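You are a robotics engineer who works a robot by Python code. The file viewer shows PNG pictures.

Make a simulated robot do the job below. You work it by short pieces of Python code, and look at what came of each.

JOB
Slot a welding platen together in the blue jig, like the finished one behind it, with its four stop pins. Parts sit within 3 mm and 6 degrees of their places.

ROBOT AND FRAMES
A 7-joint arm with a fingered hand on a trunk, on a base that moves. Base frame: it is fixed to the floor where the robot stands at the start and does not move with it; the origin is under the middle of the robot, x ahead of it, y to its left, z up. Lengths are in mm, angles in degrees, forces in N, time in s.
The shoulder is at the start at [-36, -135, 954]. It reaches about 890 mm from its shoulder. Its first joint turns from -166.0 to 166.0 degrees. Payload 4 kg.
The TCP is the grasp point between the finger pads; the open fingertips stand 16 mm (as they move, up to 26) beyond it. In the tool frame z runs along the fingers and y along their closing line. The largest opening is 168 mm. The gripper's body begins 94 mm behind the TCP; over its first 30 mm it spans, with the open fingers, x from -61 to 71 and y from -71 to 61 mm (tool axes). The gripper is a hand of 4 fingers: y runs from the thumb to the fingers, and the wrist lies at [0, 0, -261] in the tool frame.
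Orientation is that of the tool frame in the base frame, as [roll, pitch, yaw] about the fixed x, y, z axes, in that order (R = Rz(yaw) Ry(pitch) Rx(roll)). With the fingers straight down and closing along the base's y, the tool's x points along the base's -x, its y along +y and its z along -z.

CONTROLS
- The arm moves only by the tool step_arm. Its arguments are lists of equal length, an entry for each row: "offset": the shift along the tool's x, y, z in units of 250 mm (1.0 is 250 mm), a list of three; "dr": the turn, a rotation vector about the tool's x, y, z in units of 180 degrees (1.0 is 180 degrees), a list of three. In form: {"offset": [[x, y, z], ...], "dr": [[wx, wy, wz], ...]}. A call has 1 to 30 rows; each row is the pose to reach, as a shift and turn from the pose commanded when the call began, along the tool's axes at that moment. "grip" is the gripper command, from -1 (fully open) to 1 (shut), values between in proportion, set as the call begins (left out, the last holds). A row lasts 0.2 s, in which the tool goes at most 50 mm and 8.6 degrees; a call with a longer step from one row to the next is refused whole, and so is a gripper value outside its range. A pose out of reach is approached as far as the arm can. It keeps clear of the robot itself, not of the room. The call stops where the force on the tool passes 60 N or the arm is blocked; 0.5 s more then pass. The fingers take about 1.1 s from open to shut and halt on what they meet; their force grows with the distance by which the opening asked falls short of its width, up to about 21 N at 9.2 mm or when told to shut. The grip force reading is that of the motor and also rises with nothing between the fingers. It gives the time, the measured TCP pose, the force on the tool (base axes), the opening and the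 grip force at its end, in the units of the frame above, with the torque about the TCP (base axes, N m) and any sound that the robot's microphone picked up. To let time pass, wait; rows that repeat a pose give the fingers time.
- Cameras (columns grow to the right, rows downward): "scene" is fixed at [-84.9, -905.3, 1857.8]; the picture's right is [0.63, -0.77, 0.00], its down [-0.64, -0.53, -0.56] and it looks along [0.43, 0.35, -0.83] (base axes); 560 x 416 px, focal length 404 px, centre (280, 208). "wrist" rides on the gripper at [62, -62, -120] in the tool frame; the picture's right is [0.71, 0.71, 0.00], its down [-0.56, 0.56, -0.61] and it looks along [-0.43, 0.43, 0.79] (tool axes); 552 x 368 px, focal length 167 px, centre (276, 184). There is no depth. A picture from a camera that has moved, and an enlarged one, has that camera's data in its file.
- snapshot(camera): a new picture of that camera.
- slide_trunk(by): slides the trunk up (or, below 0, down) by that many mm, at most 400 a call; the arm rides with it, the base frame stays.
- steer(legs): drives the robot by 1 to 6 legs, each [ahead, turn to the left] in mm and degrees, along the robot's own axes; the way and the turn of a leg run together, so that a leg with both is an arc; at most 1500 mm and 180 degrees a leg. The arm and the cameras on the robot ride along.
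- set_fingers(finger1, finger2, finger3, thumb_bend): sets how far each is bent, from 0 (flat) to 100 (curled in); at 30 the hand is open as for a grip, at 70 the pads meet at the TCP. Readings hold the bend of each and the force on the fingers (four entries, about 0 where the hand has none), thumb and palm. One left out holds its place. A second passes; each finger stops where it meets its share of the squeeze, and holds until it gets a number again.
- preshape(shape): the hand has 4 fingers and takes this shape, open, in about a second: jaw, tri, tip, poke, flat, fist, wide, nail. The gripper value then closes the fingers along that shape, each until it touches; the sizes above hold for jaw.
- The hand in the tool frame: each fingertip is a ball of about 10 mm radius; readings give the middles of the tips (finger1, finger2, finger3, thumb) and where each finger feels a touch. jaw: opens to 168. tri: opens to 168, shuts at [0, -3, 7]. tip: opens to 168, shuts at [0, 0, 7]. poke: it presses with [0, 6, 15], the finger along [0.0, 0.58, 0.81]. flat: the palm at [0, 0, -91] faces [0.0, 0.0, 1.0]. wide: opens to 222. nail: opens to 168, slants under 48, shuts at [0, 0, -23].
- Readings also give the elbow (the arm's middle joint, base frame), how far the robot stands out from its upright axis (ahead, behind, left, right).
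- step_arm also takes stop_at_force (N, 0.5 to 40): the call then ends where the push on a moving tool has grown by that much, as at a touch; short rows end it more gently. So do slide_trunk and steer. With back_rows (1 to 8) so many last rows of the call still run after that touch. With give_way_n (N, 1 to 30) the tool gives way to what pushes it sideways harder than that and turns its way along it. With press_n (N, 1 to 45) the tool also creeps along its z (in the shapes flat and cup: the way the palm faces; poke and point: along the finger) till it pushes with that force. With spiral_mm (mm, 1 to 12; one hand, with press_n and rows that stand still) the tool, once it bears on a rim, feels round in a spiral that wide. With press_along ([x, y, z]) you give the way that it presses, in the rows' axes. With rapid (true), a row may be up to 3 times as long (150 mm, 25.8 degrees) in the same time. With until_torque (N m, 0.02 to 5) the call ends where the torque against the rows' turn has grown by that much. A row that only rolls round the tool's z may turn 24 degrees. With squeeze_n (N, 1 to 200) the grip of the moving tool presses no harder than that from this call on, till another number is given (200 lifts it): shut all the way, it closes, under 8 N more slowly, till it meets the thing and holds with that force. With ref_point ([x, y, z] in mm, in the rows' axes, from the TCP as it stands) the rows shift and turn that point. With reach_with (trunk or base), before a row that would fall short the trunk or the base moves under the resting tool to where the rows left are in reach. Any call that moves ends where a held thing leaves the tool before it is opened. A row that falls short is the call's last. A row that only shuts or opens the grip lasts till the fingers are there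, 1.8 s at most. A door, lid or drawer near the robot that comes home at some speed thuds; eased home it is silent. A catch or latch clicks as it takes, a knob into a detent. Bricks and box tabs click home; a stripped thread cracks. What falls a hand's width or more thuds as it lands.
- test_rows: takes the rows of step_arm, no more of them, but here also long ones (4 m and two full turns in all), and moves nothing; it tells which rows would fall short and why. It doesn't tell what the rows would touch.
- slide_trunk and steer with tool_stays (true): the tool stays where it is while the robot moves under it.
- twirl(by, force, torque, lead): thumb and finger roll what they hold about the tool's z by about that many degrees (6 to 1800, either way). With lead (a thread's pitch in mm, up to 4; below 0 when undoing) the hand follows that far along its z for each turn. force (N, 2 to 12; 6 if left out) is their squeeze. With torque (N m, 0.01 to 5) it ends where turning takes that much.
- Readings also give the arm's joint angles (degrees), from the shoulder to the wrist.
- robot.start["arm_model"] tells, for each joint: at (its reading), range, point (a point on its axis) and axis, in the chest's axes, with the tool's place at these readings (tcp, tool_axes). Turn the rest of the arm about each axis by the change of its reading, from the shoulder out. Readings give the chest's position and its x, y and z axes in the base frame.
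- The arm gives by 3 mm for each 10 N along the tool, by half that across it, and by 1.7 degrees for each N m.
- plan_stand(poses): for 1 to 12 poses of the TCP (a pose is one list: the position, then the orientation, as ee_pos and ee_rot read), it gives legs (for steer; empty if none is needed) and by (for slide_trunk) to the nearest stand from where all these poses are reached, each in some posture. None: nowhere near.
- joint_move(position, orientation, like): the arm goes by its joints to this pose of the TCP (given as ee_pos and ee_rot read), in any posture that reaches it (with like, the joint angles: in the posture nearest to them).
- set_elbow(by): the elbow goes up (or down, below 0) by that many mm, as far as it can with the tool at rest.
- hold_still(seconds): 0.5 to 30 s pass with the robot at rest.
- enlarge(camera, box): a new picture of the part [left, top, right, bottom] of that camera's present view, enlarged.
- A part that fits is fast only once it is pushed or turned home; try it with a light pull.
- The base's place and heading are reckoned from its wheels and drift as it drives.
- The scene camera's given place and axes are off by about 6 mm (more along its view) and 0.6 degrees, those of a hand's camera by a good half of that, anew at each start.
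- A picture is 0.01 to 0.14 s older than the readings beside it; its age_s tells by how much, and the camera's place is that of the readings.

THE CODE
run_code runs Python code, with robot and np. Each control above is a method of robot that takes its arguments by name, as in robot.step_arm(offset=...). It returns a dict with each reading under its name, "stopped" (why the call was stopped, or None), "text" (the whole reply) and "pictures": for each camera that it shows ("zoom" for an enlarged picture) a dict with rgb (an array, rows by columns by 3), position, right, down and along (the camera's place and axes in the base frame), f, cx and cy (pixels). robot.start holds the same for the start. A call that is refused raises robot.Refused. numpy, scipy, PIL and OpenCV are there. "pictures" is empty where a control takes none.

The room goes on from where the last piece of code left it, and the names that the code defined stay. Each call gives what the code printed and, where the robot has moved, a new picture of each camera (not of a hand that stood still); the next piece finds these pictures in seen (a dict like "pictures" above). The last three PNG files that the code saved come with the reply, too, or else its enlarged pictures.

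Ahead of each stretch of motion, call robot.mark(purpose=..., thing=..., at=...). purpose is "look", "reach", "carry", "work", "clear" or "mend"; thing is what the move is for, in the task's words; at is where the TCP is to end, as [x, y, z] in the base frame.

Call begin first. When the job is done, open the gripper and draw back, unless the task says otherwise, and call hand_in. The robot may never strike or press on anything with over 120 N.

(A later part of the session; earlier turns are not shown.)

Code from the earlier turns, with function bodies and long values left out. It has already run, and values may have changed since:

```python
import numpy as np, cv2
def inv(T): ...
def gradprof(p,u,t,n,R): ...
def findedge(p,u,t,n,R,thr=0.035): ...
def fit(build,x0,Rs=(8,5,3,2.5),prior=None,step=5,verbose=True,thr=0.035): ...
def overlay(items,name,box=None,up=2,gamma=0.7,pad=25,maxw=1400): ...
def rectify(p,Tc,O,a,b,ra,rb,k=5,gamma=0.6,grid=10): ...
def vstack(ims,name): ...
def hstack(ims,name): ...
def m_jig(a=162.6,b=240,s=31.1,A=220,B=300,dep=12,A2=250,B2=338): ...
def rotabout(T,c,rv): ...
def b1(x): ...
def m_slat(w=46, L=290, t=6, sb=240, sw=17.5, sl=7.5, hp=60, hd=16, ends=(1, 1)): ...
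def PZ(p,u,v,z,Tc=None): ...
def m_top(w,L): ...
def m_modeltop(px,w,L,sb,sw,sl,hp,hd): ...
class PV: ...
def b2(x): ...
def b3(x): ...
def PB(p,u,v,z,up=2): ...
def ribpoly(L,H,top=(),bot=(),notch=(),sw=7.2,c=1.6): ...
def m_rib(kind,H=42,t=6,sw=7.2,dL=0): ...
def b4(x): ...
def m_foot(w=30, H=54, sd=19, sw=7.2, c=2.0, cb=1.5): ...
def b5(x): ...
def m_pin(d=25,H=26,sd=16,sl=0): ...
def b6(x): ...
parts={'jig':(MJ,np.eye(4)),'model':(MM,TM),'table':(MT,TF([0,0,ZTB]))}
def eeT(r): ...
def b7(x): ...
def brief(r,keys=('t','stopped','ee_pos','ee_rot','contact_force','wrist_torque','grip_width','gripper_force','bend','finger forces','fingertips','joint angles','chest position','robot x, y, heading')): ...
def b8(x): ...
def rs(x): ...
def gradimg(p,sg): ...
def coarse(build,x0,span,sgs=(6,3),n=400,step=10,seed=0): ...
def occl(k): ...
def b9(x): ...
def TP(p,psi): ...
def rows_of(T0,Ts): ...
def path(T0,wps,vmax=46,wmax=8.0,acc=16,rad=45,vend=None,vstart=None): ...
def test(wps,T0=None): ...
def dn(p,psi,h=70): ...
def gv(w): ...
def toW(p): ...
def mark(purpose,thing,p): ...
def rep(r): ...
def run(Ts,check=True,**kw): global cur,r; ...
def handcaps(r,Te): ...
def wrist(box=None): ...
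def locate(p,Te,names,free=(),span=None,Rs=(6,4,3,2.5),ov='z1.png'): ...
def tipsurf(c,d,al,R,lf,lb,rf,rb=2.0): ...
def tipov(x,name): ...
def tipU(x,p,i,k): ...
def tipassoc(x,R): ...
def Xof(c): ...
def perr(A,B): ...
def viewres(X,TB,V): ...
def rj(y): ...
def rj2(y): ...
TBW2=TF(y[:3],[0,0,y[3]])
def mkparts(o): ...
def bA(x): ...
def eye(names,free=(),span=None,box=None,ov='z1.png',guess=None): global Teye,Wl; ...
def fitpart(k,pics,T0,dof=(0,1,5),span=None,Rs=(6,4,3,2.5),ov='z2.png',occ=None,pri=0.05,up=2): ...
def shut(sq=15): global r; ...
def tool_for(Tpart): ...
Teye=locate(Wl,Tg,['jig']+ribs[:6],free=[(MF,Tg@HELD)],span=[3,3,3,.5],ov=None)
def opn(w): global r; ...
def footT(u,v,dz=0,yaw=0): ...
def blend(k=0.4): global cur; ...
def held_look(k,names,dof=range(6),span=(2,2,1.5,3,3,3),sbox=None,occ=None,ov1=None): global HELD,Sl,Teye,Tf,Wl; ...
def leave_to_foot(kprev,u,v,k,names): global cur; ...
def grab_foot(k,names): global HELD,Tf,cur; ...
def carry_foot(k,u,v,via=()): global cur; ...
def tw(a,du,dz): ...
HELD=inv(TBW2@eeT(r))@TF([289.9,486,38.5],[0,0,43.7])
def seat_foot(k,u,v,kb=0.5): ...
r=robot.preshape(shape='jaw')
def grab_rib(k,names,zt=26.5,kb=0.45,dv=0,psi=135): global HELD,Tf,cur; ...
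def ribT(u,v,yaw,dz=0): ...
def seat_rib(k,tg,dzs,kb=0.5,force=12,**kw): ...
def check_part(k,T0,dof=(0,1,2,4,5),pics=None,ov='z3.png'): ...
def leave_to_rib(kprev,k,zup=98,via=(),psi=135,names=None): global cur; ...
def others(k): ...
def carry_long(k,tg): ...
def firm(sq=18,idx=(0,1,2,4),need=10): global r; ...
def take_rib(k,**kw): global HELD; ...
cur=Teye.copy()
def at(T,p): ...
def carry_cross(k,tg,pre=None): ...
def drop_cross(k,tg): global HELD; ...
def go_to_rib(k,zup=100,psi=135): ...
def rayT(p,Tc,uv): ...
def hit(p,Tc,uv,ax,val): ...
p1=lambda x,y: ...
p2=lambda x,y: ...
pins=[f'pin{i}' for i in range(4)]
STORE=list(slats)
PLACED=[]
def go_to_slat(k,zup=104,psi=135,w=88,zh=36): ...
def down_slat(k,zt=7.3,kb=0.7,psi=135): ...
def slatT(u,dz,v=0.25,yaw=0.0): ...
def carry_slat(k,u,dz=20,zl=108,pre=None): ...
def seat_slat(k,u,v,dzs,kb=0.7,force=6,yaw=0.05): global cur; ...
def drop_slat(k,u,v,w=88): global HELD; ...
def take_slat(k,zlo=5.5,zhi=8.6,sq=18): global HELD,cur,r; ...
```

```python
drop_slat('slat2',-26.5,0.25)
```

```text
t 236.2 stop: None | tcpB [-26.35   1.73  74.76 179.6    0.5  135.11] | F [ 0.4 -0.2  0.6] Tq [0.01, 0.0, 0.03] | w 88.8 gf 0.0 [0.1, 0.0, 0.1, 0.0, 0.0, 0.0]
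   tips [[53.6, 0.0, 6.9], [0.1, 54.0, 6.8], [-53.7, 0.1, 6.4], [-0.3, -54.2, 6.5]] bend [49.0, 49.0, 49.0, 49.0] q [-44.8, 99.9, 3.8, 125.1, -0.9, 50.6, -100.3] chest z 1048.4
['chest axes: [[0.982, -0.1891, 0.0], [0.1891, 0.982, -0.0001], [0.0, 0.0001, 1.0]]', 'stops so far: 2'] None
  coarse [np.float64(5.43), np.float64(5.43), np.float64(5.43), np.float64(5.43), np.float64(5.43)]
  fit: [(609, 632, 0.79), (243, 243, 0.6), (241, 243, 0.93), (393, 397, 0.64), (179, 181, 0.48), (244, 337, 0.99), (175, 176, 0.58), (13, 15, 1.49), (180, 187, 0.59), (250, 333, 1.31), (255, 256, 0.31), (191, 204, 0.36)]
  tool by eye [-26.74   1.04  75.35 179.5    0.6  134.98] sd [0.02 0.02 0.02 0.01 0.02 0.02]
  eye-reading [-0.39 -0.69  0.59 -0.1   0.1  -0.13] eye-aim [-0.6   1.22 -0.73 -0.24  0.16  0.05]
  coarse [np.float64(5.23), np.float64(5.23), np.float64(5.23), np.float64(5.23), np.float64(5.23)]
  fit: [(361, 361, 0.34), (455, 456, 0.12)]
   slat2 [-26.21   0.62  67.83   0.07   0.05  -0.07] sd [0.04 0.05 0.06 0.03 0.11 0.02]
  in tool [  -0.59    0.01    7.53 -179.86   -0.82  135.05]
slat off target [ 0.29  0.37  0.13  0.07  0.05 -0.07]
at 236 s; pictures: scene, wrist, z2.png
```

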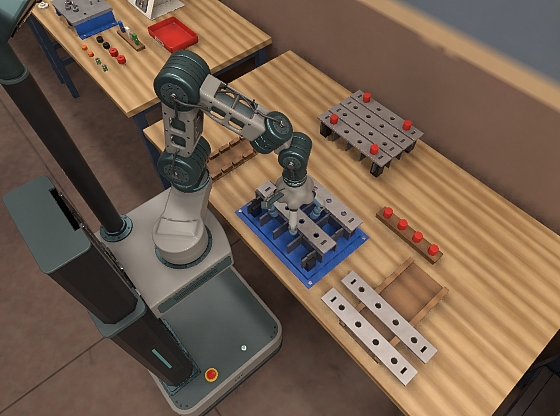

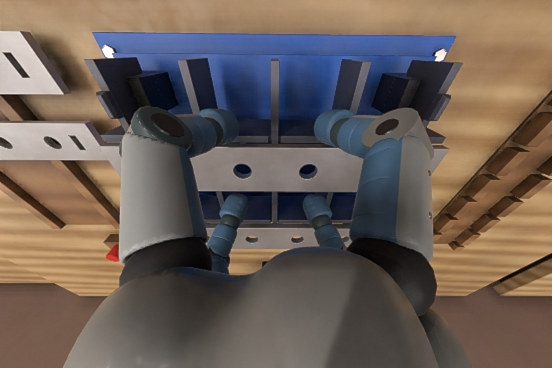

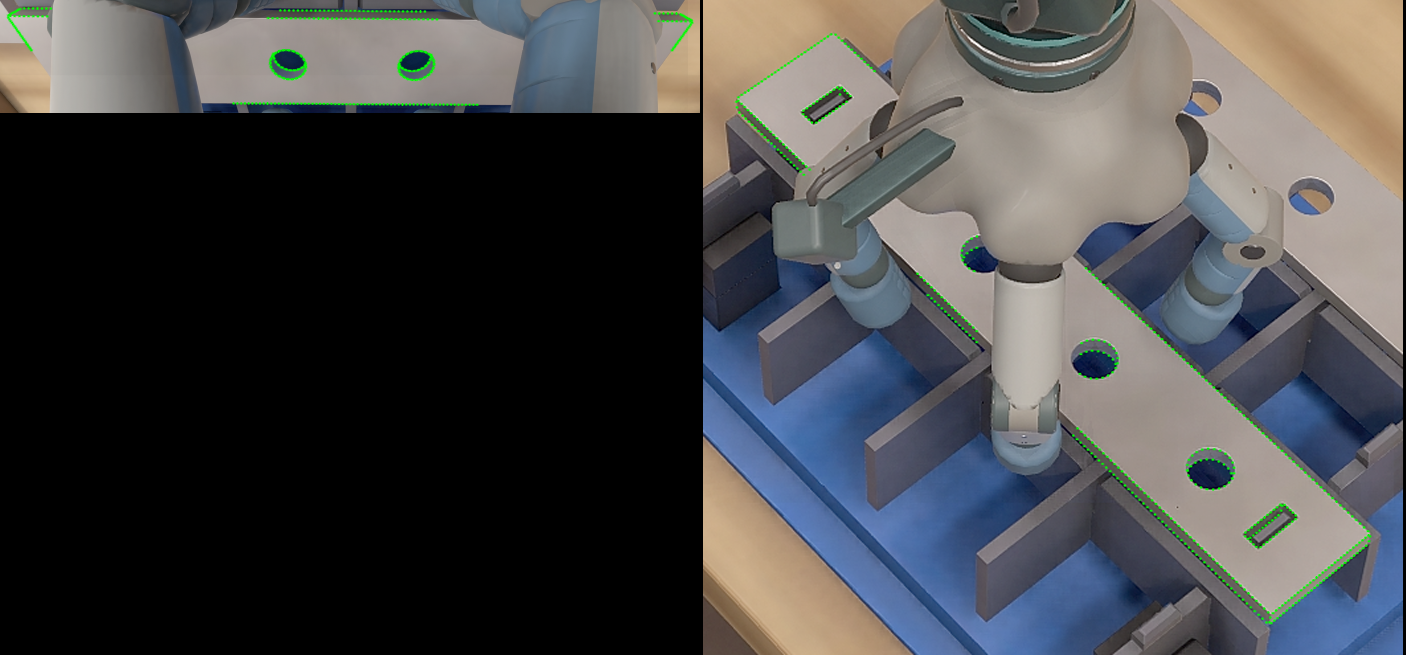

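```python
PLACED.append('slat2');ZS=67.8
blend(0.5)
go_to_slat('slat1',zup=102)
assert np.abs(Teye[:2,3]-parts['slat1'][1][:2,3]).max()<4
down_slat('slat1',zt=8.4,kb=0.65)
```

```text
[-26.   0.  88. 135.] [-26. -10. 108. 135.] [-26. -48. 106. 135.] [-26. -92. 102. 135.] [ -25. -136.   98.  135.] [ -25. -180.   94.  135.] [ -24. -224.   90.  135.] [ -24. -268.   86.  135.] [ -23. -312.   82.  135.] [ -23. -343.   65.  135.] [ -23. -355.   45.  135.] [ -23. -360.   36.  135.] t 239.1 stop: None | tcpB [ -24.63 -359.89   37.66  179.9     0.1   135.21] | F [-0.2 -0.3  0.3] Tq [0.01, 0.03, 0.03] | w 88.5 gf 0.1 [0.1, 0.0, 0.0, 0.1, 0.1, 0.0]
   tips [[52.8, -0.5, 7.5], [0.1, 54.0, 6.8], [-53.7, 0.1, 6.4], [-0.3, -54.2, 6.5]] bend [49.0, 49.0, 49.0, 49.0] q [3.9, 70.2, 47.6, 65.5, 0.1, 66.9, -120.1] chest z 1046.8
  coarse [np.float64(5.23), np.float64(5.23), np.float64(5.23), np.float64(5.23), np.float64(5.23)]
  fit: [(889, 910, 0.71), (286, 300, 0.26)]
  tool by eye [ -23.78 -359.86   37.36  179.98    0.01  134.93] sd [0.04 0.04 0.05 0.01 0.03 0.03]
  eye-reading [ 0.85  0.03 -0.3   0.08 -0.09 -0.28] eye-aim [-0.92 -0.01  1.36 -0.02  0.01 -0.07]
t 240.3 stop: None | tcpB [ -23.03 -360.31    7.66  180.      0.1   135.21] | F [ 0.8 -0.5  1.1] Tq [-0.02, 0.02, 0.02] | w 88.5 gf 0.1 [0.0, 0.0, 0.0, 0.0, 0.1, 0.0]
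   tips [[52.8, -0.5, 7.5], [0.1, 54.0, 6.8], [-53.7, 0.1, 6.4], [-0.3, -54.2, 6.5]] bend [49.0, 49.0, 49.0, 49.0] q [1.8, 72.2, 51.9, 64.2, 0.1, 63.8, -120.0] chest z 1048.4
  coarse [np.float64(5.37), np.float64(5.37), np.float64(5.37), np.float64(5.36), np.float64(5.36)]
  fit: [(839, 875, 0.71), (372, 376, 0.36)]
  tool by eye [ -21.22 -359.78    8.03 -179.97    0.08  134.93] sd [0.02 0.02 0.04 0.01 0.02 0.02]
  eye-reading [ 1.81  0.53  0.37  0.03 -0.02 -0.28] eye-aim [ 1.65  0.07 -0.37  0.03  0.08 -0.07]
offset [-1.65 -0.07 -4.21]
at 240 s; pictures: scene, wrist, z1.png
```

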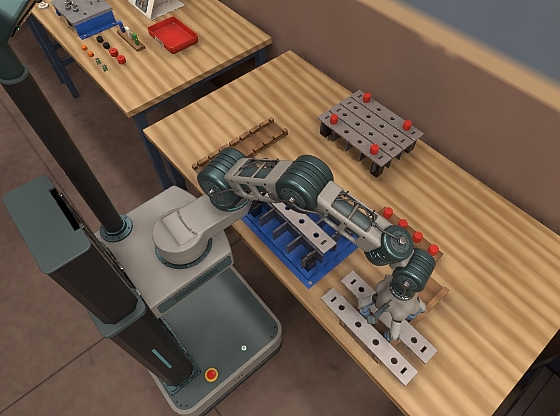

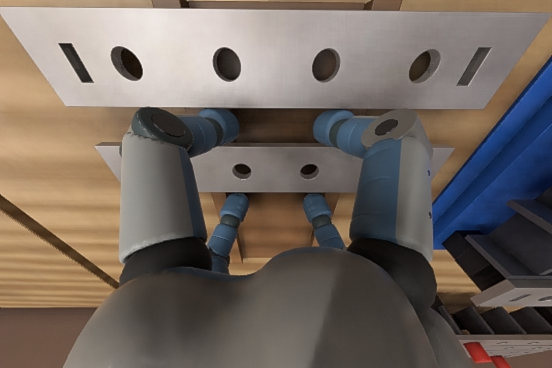

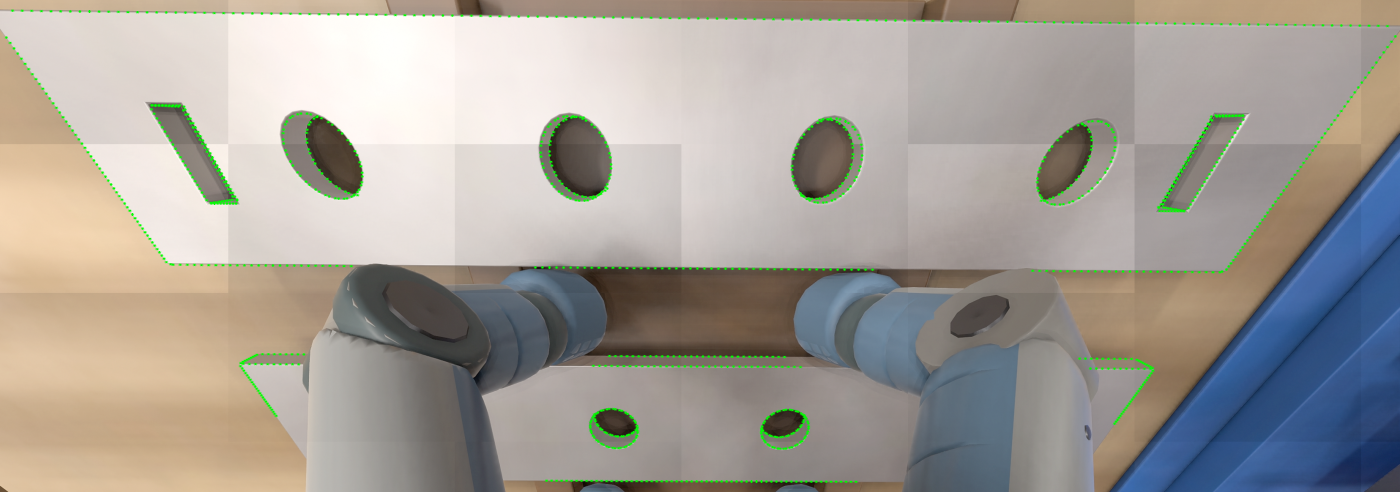

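```python
take_slat('slat1')
assert 1.0<np.mean(np.array(r['fingertips'])[:,2])-HELD[2,3]<5
carry_slat('slat1',27.55,dz=24,zl=114)
```

```text
t 241.4 stop: None | tcpB [ -22.55 -359.62    8.06 -179.9     0.    135.01] | F [-1.6 -0.3 -0.7] Tq [0.03, -0.01, -0.03] | w 69.6 gf 18.2 [7.7, 7.1, 8.0, 0.0, 9.3, 0.1]
   tips [[43.7, 0.1, 7.2], [0.3, 43.6, 6.2], [-43.0, 0.5, 6.9], [-0.3, -44.1, 7.4]] bend [53.0, 54.0, 54.0, 54.0] q [1.8, 72.2, 52.0, 64.2, 0.2, 63.7, -120.1] chest z 1048.3
   touch [[38.6, 4.7, 7.0], [5.1, 37.9, 5.7], [-38.1, -4.3, 5.9], [-4.8, -39.7, 7.4]]
  forces [16.5, 16.1, 16.9, 0.0, 18.4, 0.0]
[[42.9, 1.0, 5.8], [0.3, 43.6, 6.2], [-43.0, 0.5, 6.9], [0.2, -43.1, 6.1]] [16.5, 16.1, 16.9, 0.0, 18.4, 0.0] [[38.9, 4.7, 6.2], [4.7, 37.7, 5.3], [-37.8, -4.9, 5.0], [-4.1, -38.6, 6.0]]
  coarse [np.float64(5.48), np.float64(5.48), np.float64(5.48), np.float64(5.48), np.float64(5.48)]
  fit: [(860, 899, 0.67)]
  tool by eye [ -21.74 -359.98    7.2   179.86    0.18  134.88] sd [0.03 0.03 0.15 0.01 0.08 0.08]
  eye-reading [ 0.7  -0.38 -0.56 -0.14  0.18 -0.24] eye-aim [ 1.12 -0.13 -1.2  -0.14  0.18 -0.12]
  coarse [np.float64(4.65), np.float64(4.65), np.float64(4.65), np.float64(4.65), np.float64(4.65)]
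  fit: [(379, 389, 0.37), (509, 527, 0.2)]
   slat1 [ -22.67 -359.83    4.13   -0.01   -0.15    0.06] sd [0.03 0.05 0.04 0.03 0.12 0.02]
  in tool [   0.77   -0.55    3.06 -179.98   -0.07  134.82]
ball centre below top 3.1930443150308356
[ -22. -360.   18.] [ -22. -360.   37.] [ -22. -360.   65.] [ -22. -356.  102.] [ -17. -321.  113.] [ -11. -281.  112.] [  -6. -242.  111.] [  -0. -202.  111.] [   5. -163.  110.] [  11. -124.  109.] [ 17. -84. 108.] [ 22. -49. 107.] [ 25. -24. 104.] [27. -8. 98.] [28.  0. 95.] t 245.3 stop: None | tcpB [  28.61    1.68   95.56 -179.9     0.1   135.11] | F [-0.5  0.2 -8.1] Tq [0.01, -0.01, 0.0] | w 68.9 gf 17.7 [16.6, 16.9, 18.3, 0.0, 18.3, 0.0]
   tips [[42.9, 1.0, 5.8], [0.3, 43.6, 6.2], [-43.0, 0.5, 6.9], [0.2, -43.1, 6.1]] bend [54.0, 54.0, 54.0, 54.0] q [-49.6, 95.8, 11.6, 111.1, 0.2, 57.3, -92.3] chest z 1050.7
  coarse [np.float64(5.59), np.float64(5.59), np.float64(5.59), np.float64(5.59), np.float64(5.59)]
  fit: [(126, 136, 1.15), (257, 258, 0.53), (220, 220, 0.36), (865, 879, 0.59), (106, 106, 0.42), (234, 319, 0.82), (64, 65, 0.49), (122, 128, 0.33), (109, 109, 0.44), (258, 339, 1.05), (27, 28, 0.31), (38, 38, 0.86), (872, 906, 0.64)]
  tool by eye [ 28.85   1.52  96.12 179.96   0.2  134.97] sd [0.02 0.02 0.03 0.   0.02 0.02]
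  eye-reading [ 0.24 -0.15  0.57 -0.14  0.1  -0.14] eye-aim [0.37 1.43 1.27 0.   0.14 0.15]
  coarse [np.float64(4.7), np.float64(4.7), np.float64(4.7), np.float64(4.56), np.float64(4.56)]
  fit: [(376, 385, 0.34), (450, 457, 0.1)]
   slat1 [28.1   1.55 92.69 -0.16  0.2   0.15] sd [0.03 0.05 0.05 0.03 0.12 0.02]
  in tool [  0.56  -0.51   3.43 179.95  -0.37 134.82]
at 245 s; pictures: scene, wrist, z1.png, z2.png
```

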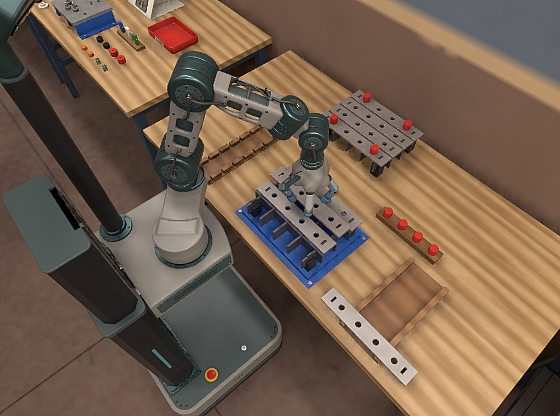

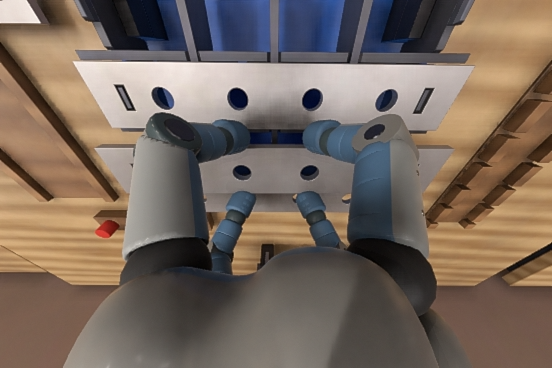

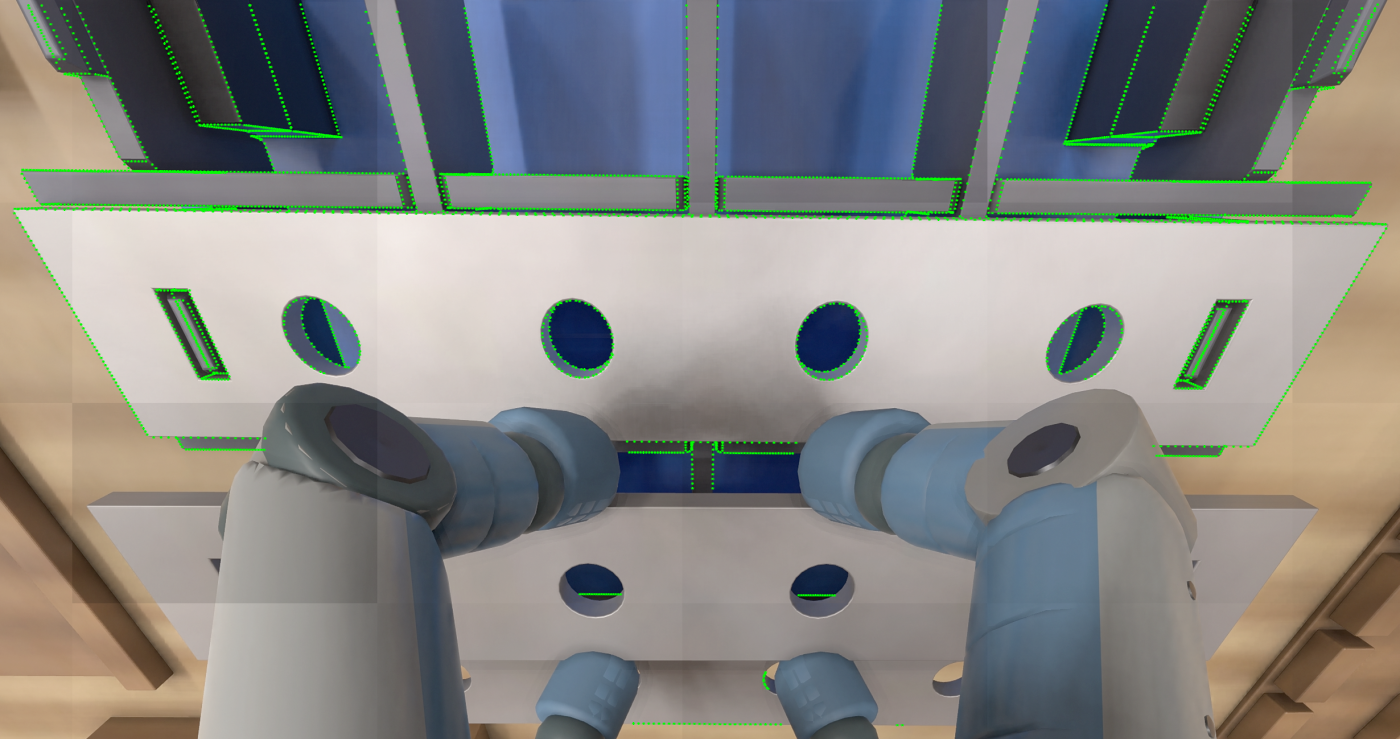

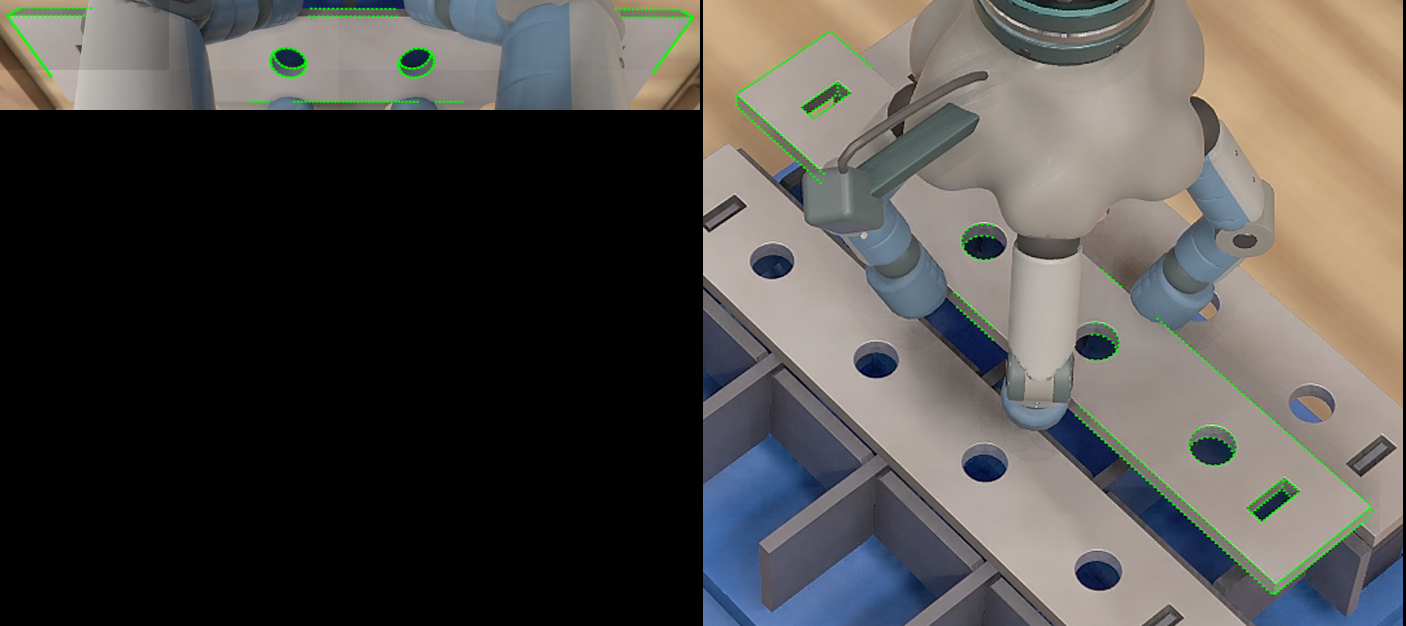

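```python
seat_slat('slat1',27.4,0.45,(21,17.5,14.8,13,12.2),kb=0.7,force=5)
```

```text
t 246.8 stop: None | tcpB [ 27.16   1.83  83.96 179.6   -0.2  135.11] | F [ 0.4 -0.5 -4.9] Tq [0.01, 0.09, 0.01] | w 68.9 gf 17.9 [18.3, 17.2, 18.7, 0.0, 20.1, 0.0]
   tips [[42.9, 1.0, 5.8], [0.3, 43.6, 6.2], [-43.0, 0.5, 6.9], [0.2, -43.1, 6.1]] bend [54.0, 54.0, 54.0, 53.0] q [-49.3, 96.3, 12.7, 112.2, -0.5, 55.1, -92.5] chest z 1050.7
  coarse [np.float64(5.63), np.float64(5.63), np.float64(5.63), np.float64(5.63), np.float64(5.63)]
  fit: [(131, 137, 1.59), (263, 264, 0.6), (207, 216, 0.57), (1091, 1107, 0.49), (109, 109, 0.2), (237, 329, 1.03), (54, 55, 0.53), (110, 120, 0.46), (102, 103, 0.38), (236, 343, 0.84), (46, 46, 0.36), (861, 892, 0.69)]
  tool by eye [ 27.74   0.72  83.92 179.6   -0.04 135.02] sd [0.02 0.02 0.03 0.   0.02 0.02]
  eye-reading [ 0.58 -1.11 -0.04 -0.    0.16 -0.09] eye-aim [-0.4   0.31  0.49 -0.11 -0.27  0.15]
  coarse [np.float64(4.78), np.float64(4.78), np.float64(4.78), np.float64(4.78), np.float64(4.78)]
  fit: [(379, 386, 0.34), (451, 452, 0.09)]
   slat1 [27.01  0.75 80.51  0.27  0.13  0.2 ] sd [0.03 0.05 0.05 0.03 0.12 0.02]
  in tool [  0.54  -0.52   3.41 179.95  -0.39 134.83]
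slat off target [-0.39  0.3  12.71  0.27  0.13  0.15]
at 247 s; pictures: scene, wrist, z2.png
```

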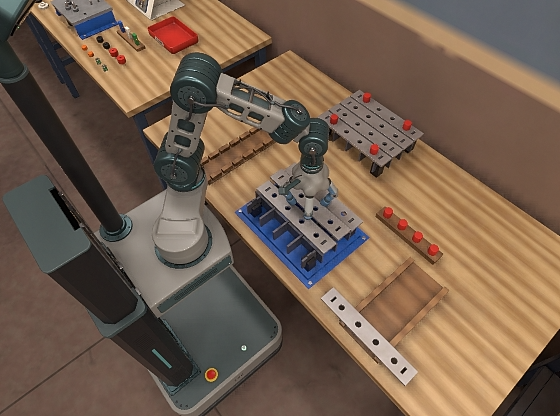

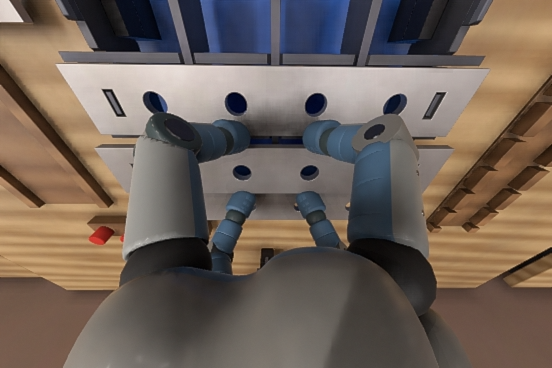

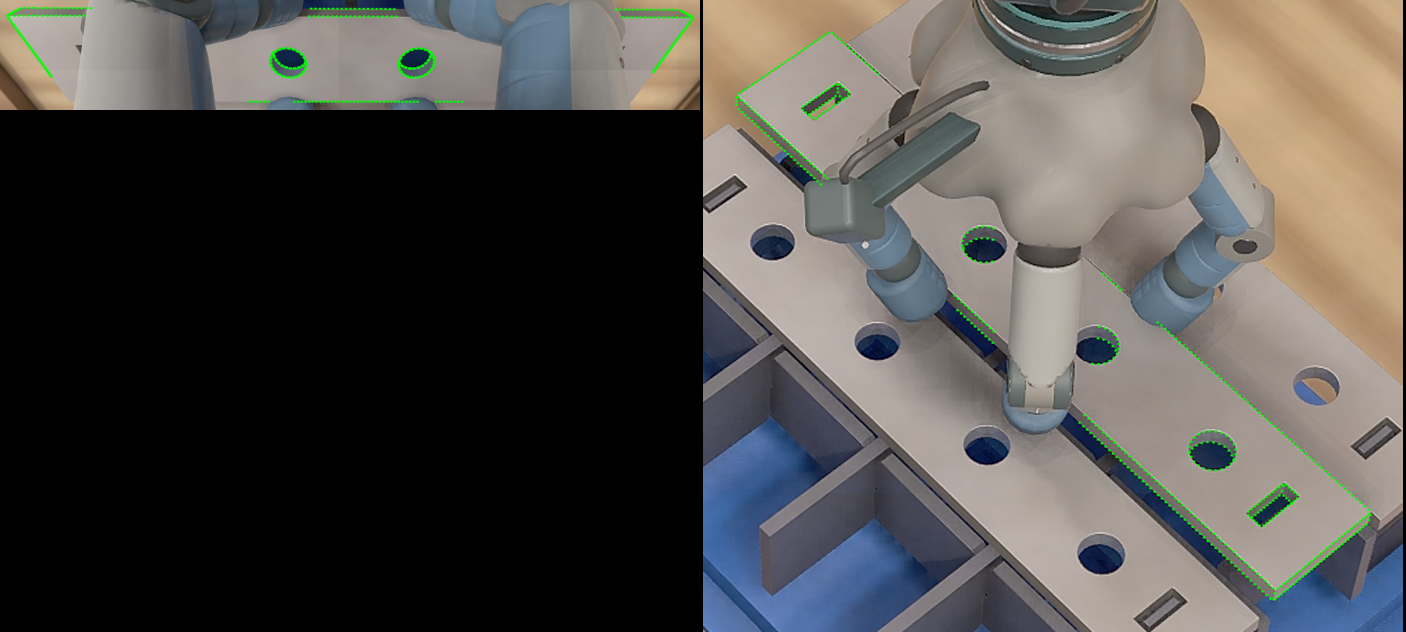

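```python
drop_slat('slat1',27.55,0.45,w=82)
```

```text
t 248.1 stop: None | tcpB [ 27.24   1.94  84.16 179.8    0.1  135.11] | F [ 0.5 -0.   3.1] Tq [-0.12, 0.15, 0.02] | w 83.9 gf 5.3 [0.5, 0.1, 0.0, 0.1, 3.7, 0.0]
   tips [[52.9, 0.1, 6.8], [0.5, 49.1, 6.1], [-50.0, -0.3, 7.3], [0.5, -52.4, 7.0]] bend [49.0, 51.0, 51.0, 50.0] q [-49.4, 96.2, 12.7, 112.3, -0.3, 55.0, -92.4] chest z 1050.7
['chest axes: [[0.982, -0.1891, 0.0001], [0.1891, 0.982, -0.0002], [-0.0001, 0.0002, 1.0]]', 'stops so far: 2'] None
  coarse [np.float64(5.7), np.float64(5.7), np.float64(5.7), np.float64(5.7), np.float64(5.7)]
  fit: [(130, 137, 1.84), (257, 262, 0.74), (210, 216, 0.58), (1088, 1107, 0.47), (110, 111, 0.24), (223, 309, 1.11), (46, 49, 0.72), (97, 108, 0.35), (105, 106, 0.35), (230, 330, 0.87), (106, 136, 2.26), (190, 190, 0.31), (807, 836, 0.7)]
  tool by eye [ 27.85   0.86  84.15 179.67   0.12 134.98] sd [0.02 0.02 0.02 0.   0.01 0.01]
  eye-reading [ 0.61 -1.08 -0.   -0.13  0.02 -0.13] eye-aim [-0.29  0.45  0.72 -0.04 -0.11  0.11]
  coarse [np.float64(5.39), np.float64(5.39), np.float64(5.39), np.float64(5.39), np.float64(5.39)]
  fit: [(338, 344, 0.22), (445, 447, 0.11)]
   slat1 [27.9   0.4  67.85  0.1   0.01  0.01] sd [0.04 0.05 0.06 0.03 0.11 0.02]
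  in tool [ -0.33  -0.39  16.3  179.95  -0.32 134.97]
slat off target [ 0.35 -0.05  0.05  0.1   0.01  0.01]
at 248 s; pictures: scene, wrist, z2.png
```

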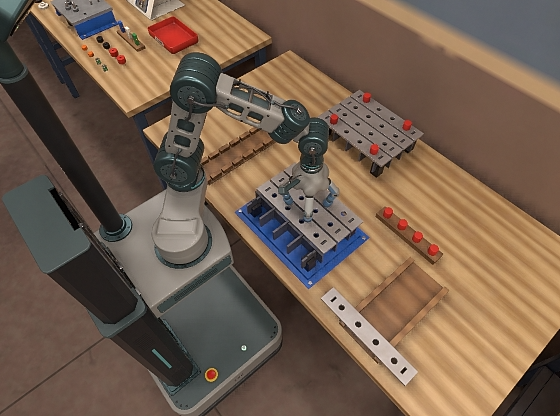

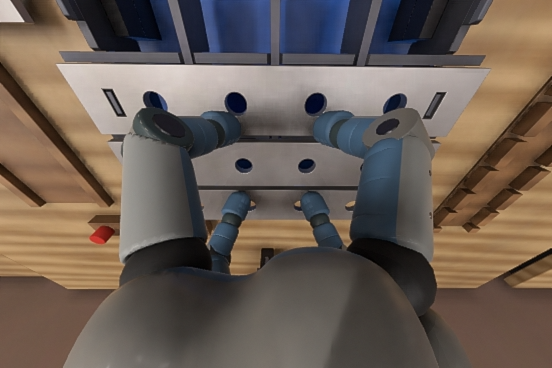

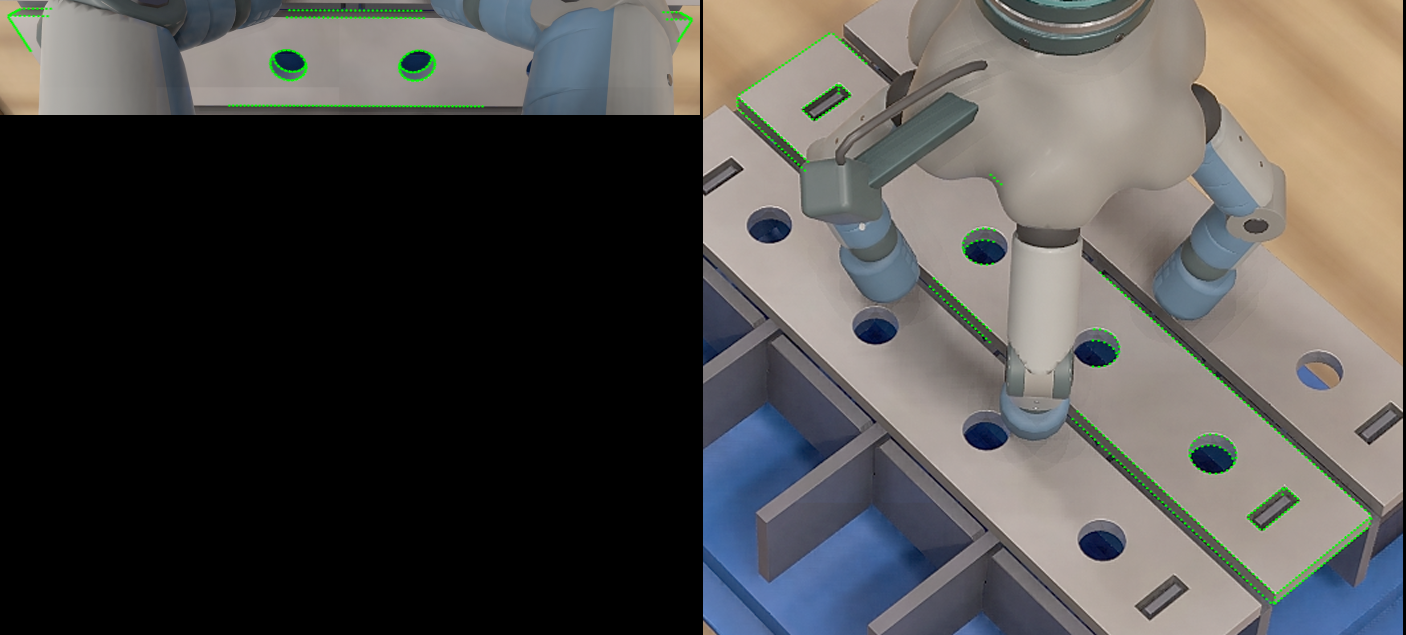

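```python
PLACED.append('slat1')
blend(0.5)
STORE=['slat0','jig']
go_to_slat('slat0',zup=104)
```

```text
[ 28.   1.  97. 135.] [ 22. -16. 111. 135.] [  9. -54. 107. 135.] [ -7. -97. 103. 135.] [ -22. -140.   99.  135.] [ -37. -183.   96.  135.] [ -52. -226.   92.  135.] [ -67. -269.   88.  135.] [ -83. -311.   84.  135.] [ -94. -343.   67.  135.] [ -98. -355.   46.  135.] [-100. -360.   36.  135.] t 250.9 stop: None | tcpB [-101.08 -361.84   34.96  179.9    -0.4   135.11] | F [-0.5 -0.5 -0.3] Tq [-0.02, -0.01, 0.0] | w 87.0 gf 0.1 [0.1, 0.1, 0.0, 0.0, 0.1, 0.0]
   tips [[52.9, 0.1, 6.8], [0.0, 53.6, 6.9], [-52.3, -0.2, 7.3], [-0.1, -52.4, 6.4]] bend [49.0, 49.0, 49.0, 49.0] q [2.4, 80.5, 46.5, 69.0, 0.4, 64.9, -129.2] chest z 1051.0
  coarse [np.float64(5.46), np.float64(5.46), np.float64(5.45), np.float64(5.45), np.float64(5.45)]
  fit: [(294, 306, 0.28), (285, 297, 0.71)]
  tool by eye [-100.88 -361.13   34.33  179.8    -0.34  134.89] sd [0.09 0.07 0.1  0.02 0.1  0.1 ]
  eye-reading [ 0.2   0.72 -0.63 -0.1   0.06 -0.22] eye-aim [-1.05 -1.27 -1.67 -0.2  -0.34 -0.11]
at 251 s; pictures: scene, wrist, z1.png
```

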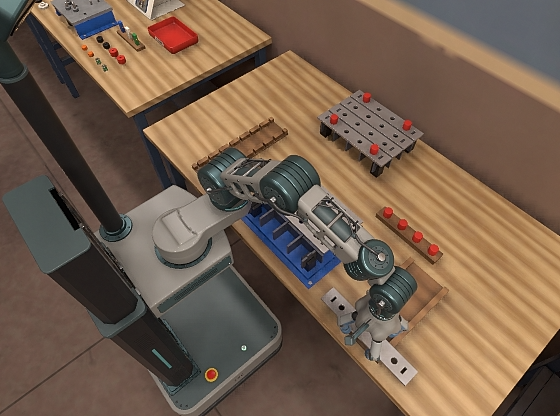

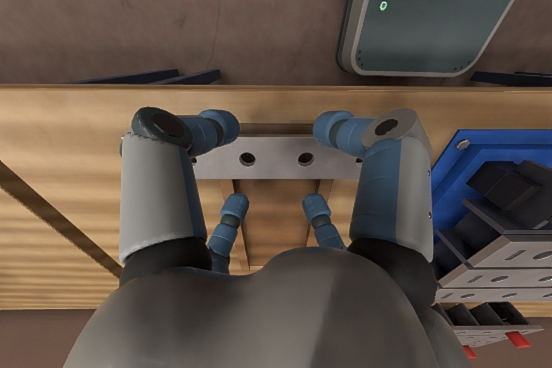

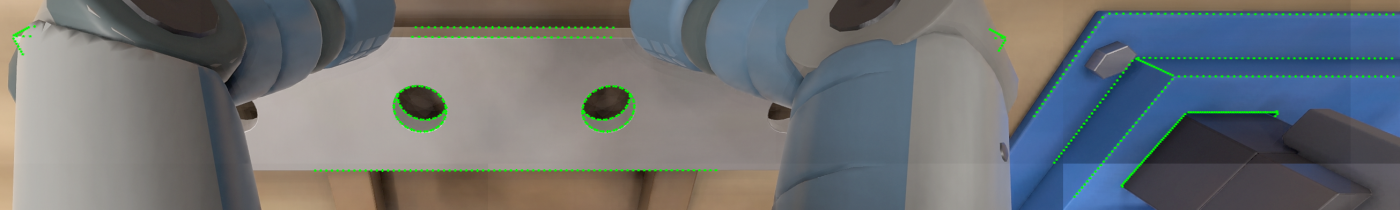

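```python
down_slat('slat0',zt=8.6,kb=0.7)
```

```text
t 251.9 stop: None | tcpB [-100.82 -360.98    7.56 -179.6     0.    135.01] | F [-0.3  0.9  0. ] Tq [0.0, 0.03, -0.04] | w 87.0 gf 0.0 [0.0, 0.0, 0.1, 0.0, 0.0, 0.0]
   tips [[52.9, 0.1, 6.8], [0.0, 53.6, 6.9], [-52.3, -0.2, 7.3], [-0.1, -52.4, 6.4]] bend [49.0, 49.0, 49.0, 49.0] q [0.1, 82.9, 49.3, 69.4, 0.4, 60.9, -129.1] chest z 1050.4
  coarse [np.float64(5.38), np.float64(5.38), np.float64(5.38), np.float64(5.38), np.float64(5.38)]
  fit: [(366, 371, 0.36), (254, 274, 0.43)]
  tool by eye [ -99.72 -359.75    7.72 -179.71    0.27  134.86] sd [0.05 0.04 0.04 0.01 0.06 0.07]
  eye-reading [ 1.1   1.23  0.17 -0.11  0.27 -0.15] eye-aim [ 0.11  0.1  -0.88  0.29  0.27 -0.14]
offset [-0.11 -0.1  -3.91]
at 252 s; pictures: scene, wrist, z1.png
```

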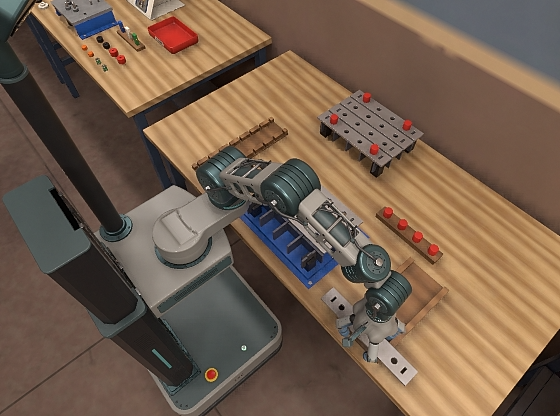

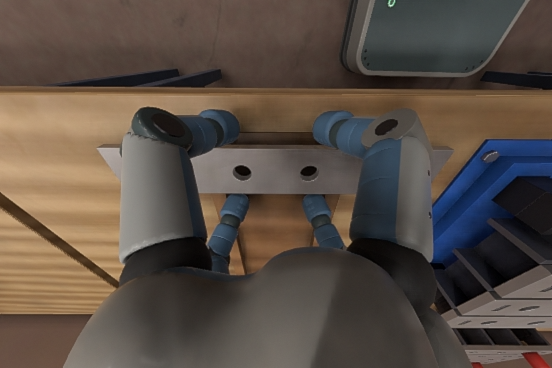

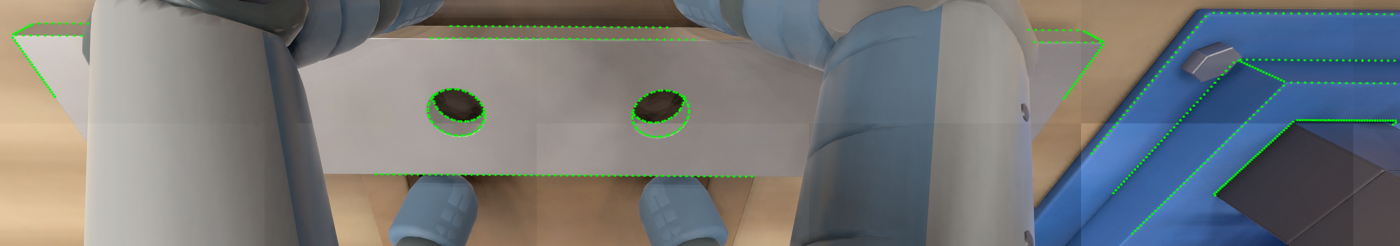

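```python
take_slat('slat0')
assert 1.0<np.mean(np.array(r['fingertips'])[:,2])-HELD[2,3]<5
carry_slat('slat0',-80.6,dz=24,zl=112)
```

```text
t 253.1 stop: None | tcpB [-100.74 -360.87    7.36 -179.6     0.1   134.91] | F [-0.4 -0.4  0.1] Tq [0.03, -0.05, 0.01] | w 68.6 gf 17.7 [13.1, 13.4, 13.6, 0.1, 14.1, 0.0]
   tips [[42.6, 0.0, 5.6], [0.7, 44.2, 6.9], [-43.8, 0.5, 6.0], [-0.4, -41.5, 6.5]] bend [54.0, 54.0, 54.0, 54.0] q [0.0, 82.9, 49.3, 69.4, 0.4, 60.9, -129.1] chest z 1050.3
   touch [[37.5, 4.8, 6.9], [5.2, 39.3, 5.5], [-39.2, -5.2, 6.0], [-4.6, -38.0, 6.7]]
[[42.6, 0.0, 5.6], [0.7, 44.2, 6.9], [-43.8, 0.5, 6.0], [-0.4, -41.5, 6.5]] [13.1, 13.4, 13.6, 0.1, 14.1, 0.0] [[37.5, 4.8, 6.9], [5.2, 39.3, 5.5], [-39.2, -5.2, 6.0], [-4.6, -38.0, 6.7]]
  coarse [np.float64(6.4), np.float64(6.4), np.float64(6.4), np.float64(6.4), np.float64(6.4)]
  fit: [(278, 292, 0.28)]
  tool by eye [-100.69 -359.41   12.89 -178.82    1.27  134.61] sd [0.55 0.68 1.13 0.18 0.15 0.23]
  eye-reading [ 0.05  1.46  5.54  0.78  1.17 -0.3 ] eye-aim [-0.86  0.44  4.29  1.18  1.27 -0.39]
  coarse [np.float64(4.52), np.float64(4.52), np.float64(4.52), np.float64(4.52), np.float64(4.52)]
  fit: [(375, 386, 0.27), (448, 530, 1.11)]
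   slat0 [-100.88 -359.88    9.15   -1.32   -0.07   -0.25] sd [0.03 0.05 0.04 0.03 0.12 0.02]
  in tool [  -0.12   -0.39    3.76 -179.59    0.01  134.85]
ball centre below top 2.4948053446181215
[-100. -360.   21.] [-100. -360.   39.] [-100. -360.   67.] [-100. -354.  102.] [ -98. -318.  111.] [ -96. -279.  111.] [ -94. -239.  110.] [ -91. -200.  110.] [ -89. -161.  109.] [ -87. -122.  109.] [-85. -82. 108.] [-83. -48. 108.] [-82. -23. 104.] [-81.  -7.  99.] [-80.   1.  96.] t 256.6 stop: None | tcpB [ -81.18    0.48   95.86 -179.9    -0.1   135.11] | F [-0.5  0.9 -8.6] Tq [-0.02, 0.07, 0.01] | w 68.7 gf 18.1 [17.4, 17.2, 17.1, 0.0, 17.0, 0.0]
   tips [[41.7, -0.4, 5.9], [0.7, 44.2, 6.9], [-43.8, 0.5, 6.0], [-0.4, -41.5, 6.5]] bend [55.0, 54.0, 54.0, 54.0] q [-49.0, 111.9, -1.2, 126.5, 0.2, 54.7, -109.0] chest z 1049.5
  coarse [np.float64(5.47), np.float64(5.47), np.float64(5.47), np.float64(5.47), np.float64(5.47)]
  fit: [(443, 479, 0.24), (24, 24, 0.77), (11, 12, 0.38), (5, 25, 1.08), (65, 65, 0.29), (12, 12, 0.49), (140, 178, 0.28), (37, 37, 0.56), (149, 149, 0.36)]
  tool by eye [-81.02   0.56  96.32 179.99  -0.16 135.  ] sd [0.06 0.07 0.08 0.02 0.05 0.04]
  eye-reading [ 0.16  0.07  0.46 -0.11 -0.06 -0.11] eye-aim [-0.61 -0.08  0.77 -0.3  -0.44  0.15]
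  coarse [np.float64(4.71), np.float64(4.71), np.float64(4.71), np.float64(4.71), np.float64(4.71)]
  fit: [(375, 388, 0.37), (458, 458, 0.22)]
   slat0 [-81.15   0.11  92.5    0.61   0.5    0.13] sd [0.03 0.05 0.05 0.03 0.12 0.02]
  in tool [  -0.23   -0.4     3.82 -179.51   -0.39  134.87]
at 257 s; pictures: scene, wrist, z1.png, z2.png
```

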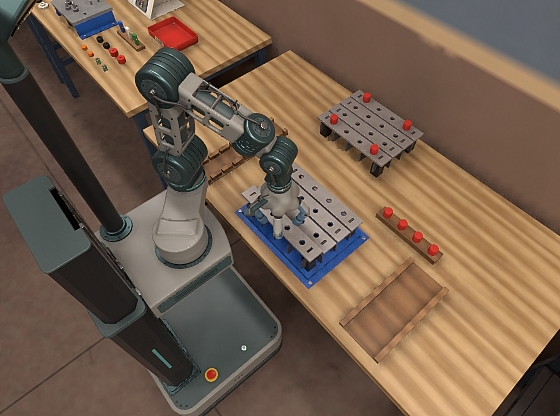

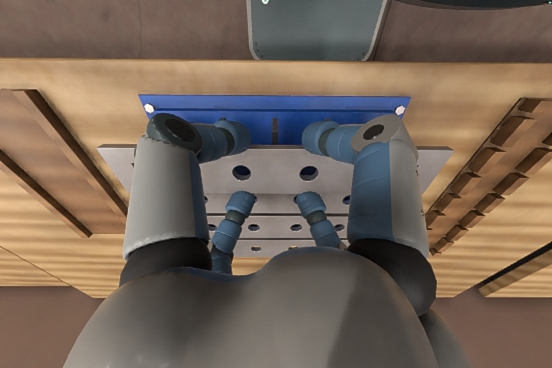

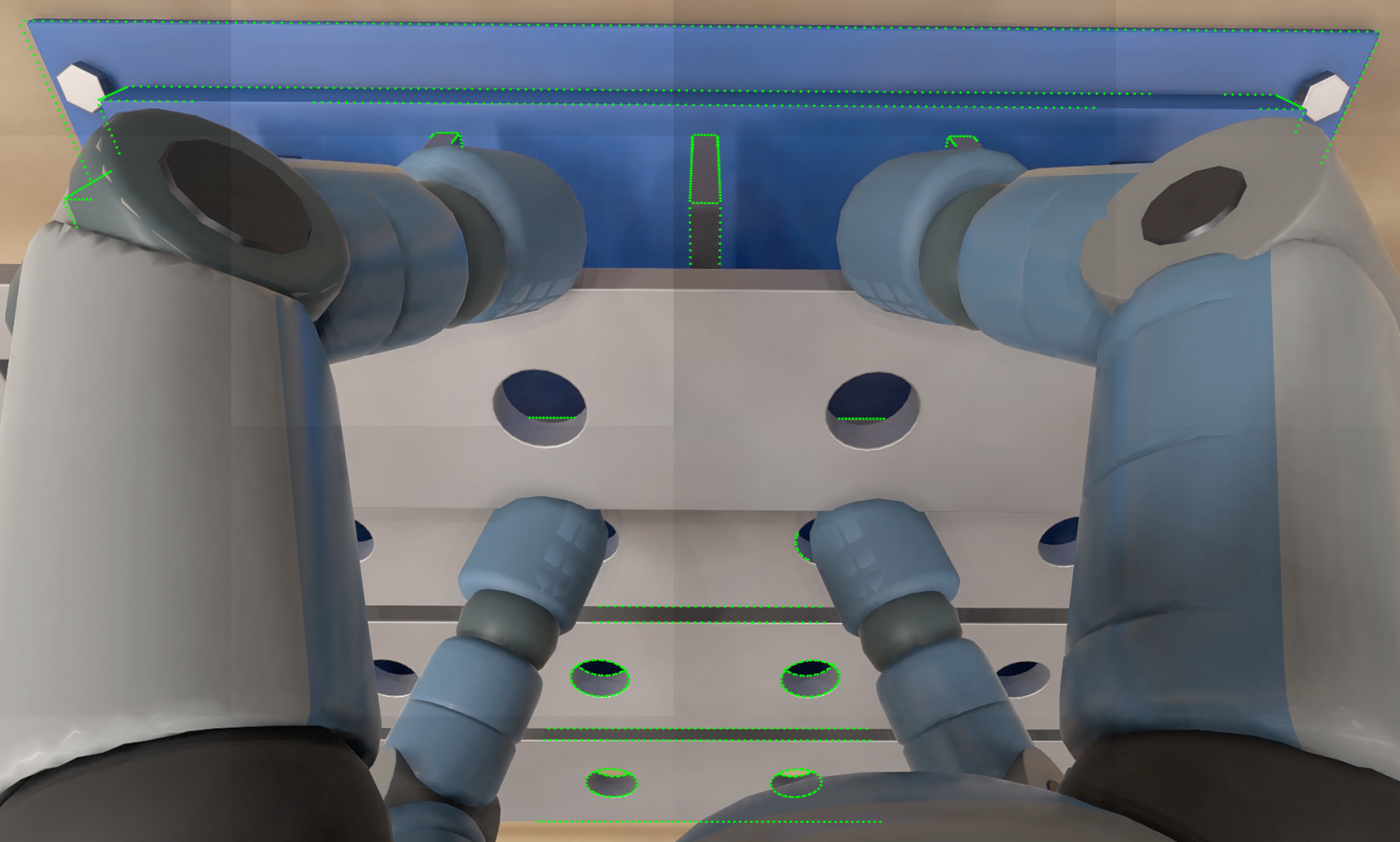

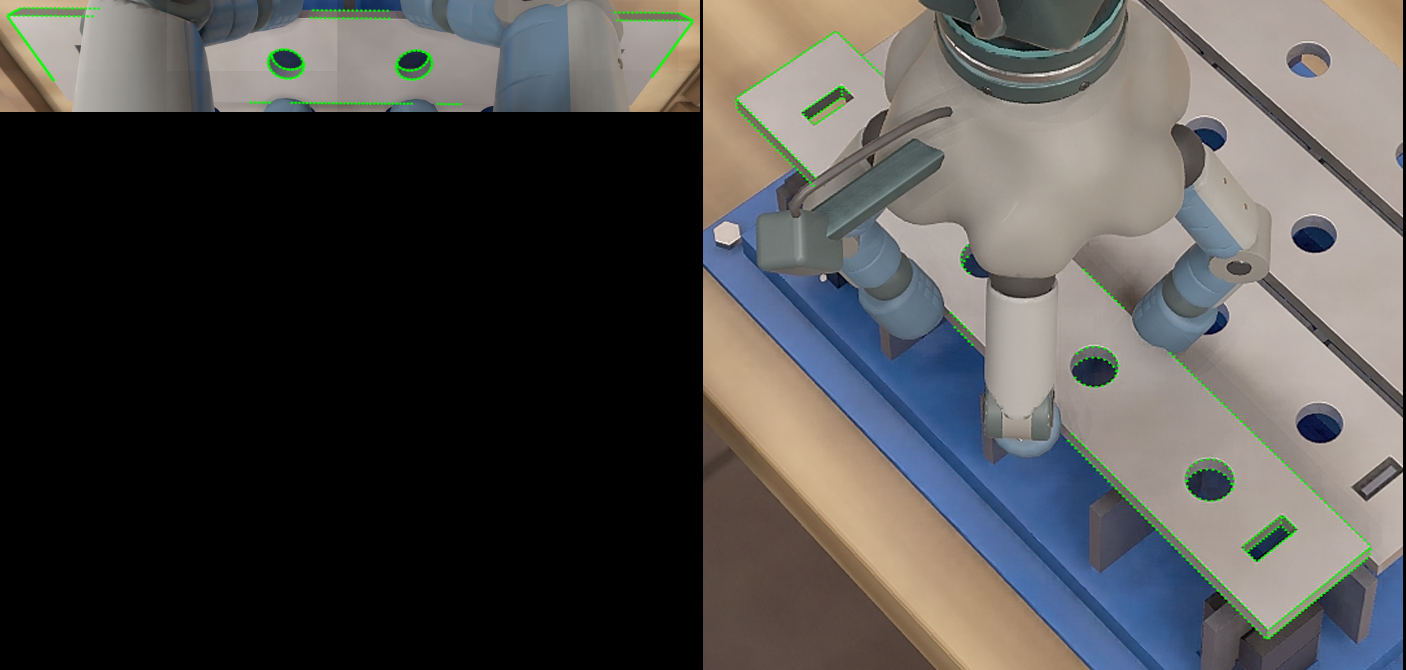

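```python
seat_slat('slat0',-80.8,0.3,(21,17.5,14.8,13,12.3),kb=0.65,force=5)
```

```text
t 258.1 stop: None | tcpB [-80.59   0.59  85.46 180.     0.3  135.21] | F [-0.4 -0.2 -8.5] Tq [0.01, -0.03, 0.0] | w 68.8 gf 18.0 [17.5, 17.4, 16.9, 0.0, 17.1, 0.1]
   tips [[41.7, -0.4, 5.9], [0.7, 44.2, 6.9], [-43.8, 0.5, 6.0], [-0.4, -41.5, 6.5]] bend [55.0, 54.0, 54.0, 54.0] q [-49.0, 112.1, -0.2, 127.9, -0.2, 51.9, -108.9] chest z 1049.5
  coarse [np.float64(5.43), np.float64(5.43), np.float64(5.43), np.float64(5.43), np.float64(5.43)]
  fit: [(430, 467, 0.24), (23, 54, 0.45), (65, 65, 0.53), (6, 23, 0.99), (86, 115, 0.49), (47, 47, 0.85), (150, 150, 0.3)]
  tool by eye [-80.5    0.38  85.11 179.94   0.21 135.03] sd [0.06 0.06 0.08 0.02 0.05 0.03]
  eye-reading [ 0.09 -0.2  -0.35 -0.06 -0.09 -0.18] eye-aim [ 0.21 -0.4   1.19 -0.12 -0.41  0.1 ]
  coarse [np.float64(4.84), np.float64(4.84), np.float64(4.84), np.float64(4.84), np.float64(4.84)]
  fit: [(376, 388, 0.38), (454, 454, 0.31)]
   slat0 [-80.64  -0.11  81.3    0.35   0.2    0.16] sd [0.04 0.05 0.05 0.03 0.12 0.02]
  in tool [  -0.23   -0.45    3.81 -179.54   -0.39  134.87]
slat off target [ 0.16 -0.41 13.5   0.35  0.2   0.11]
at 258 s; pictures: scene, wrist, z2.png
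```

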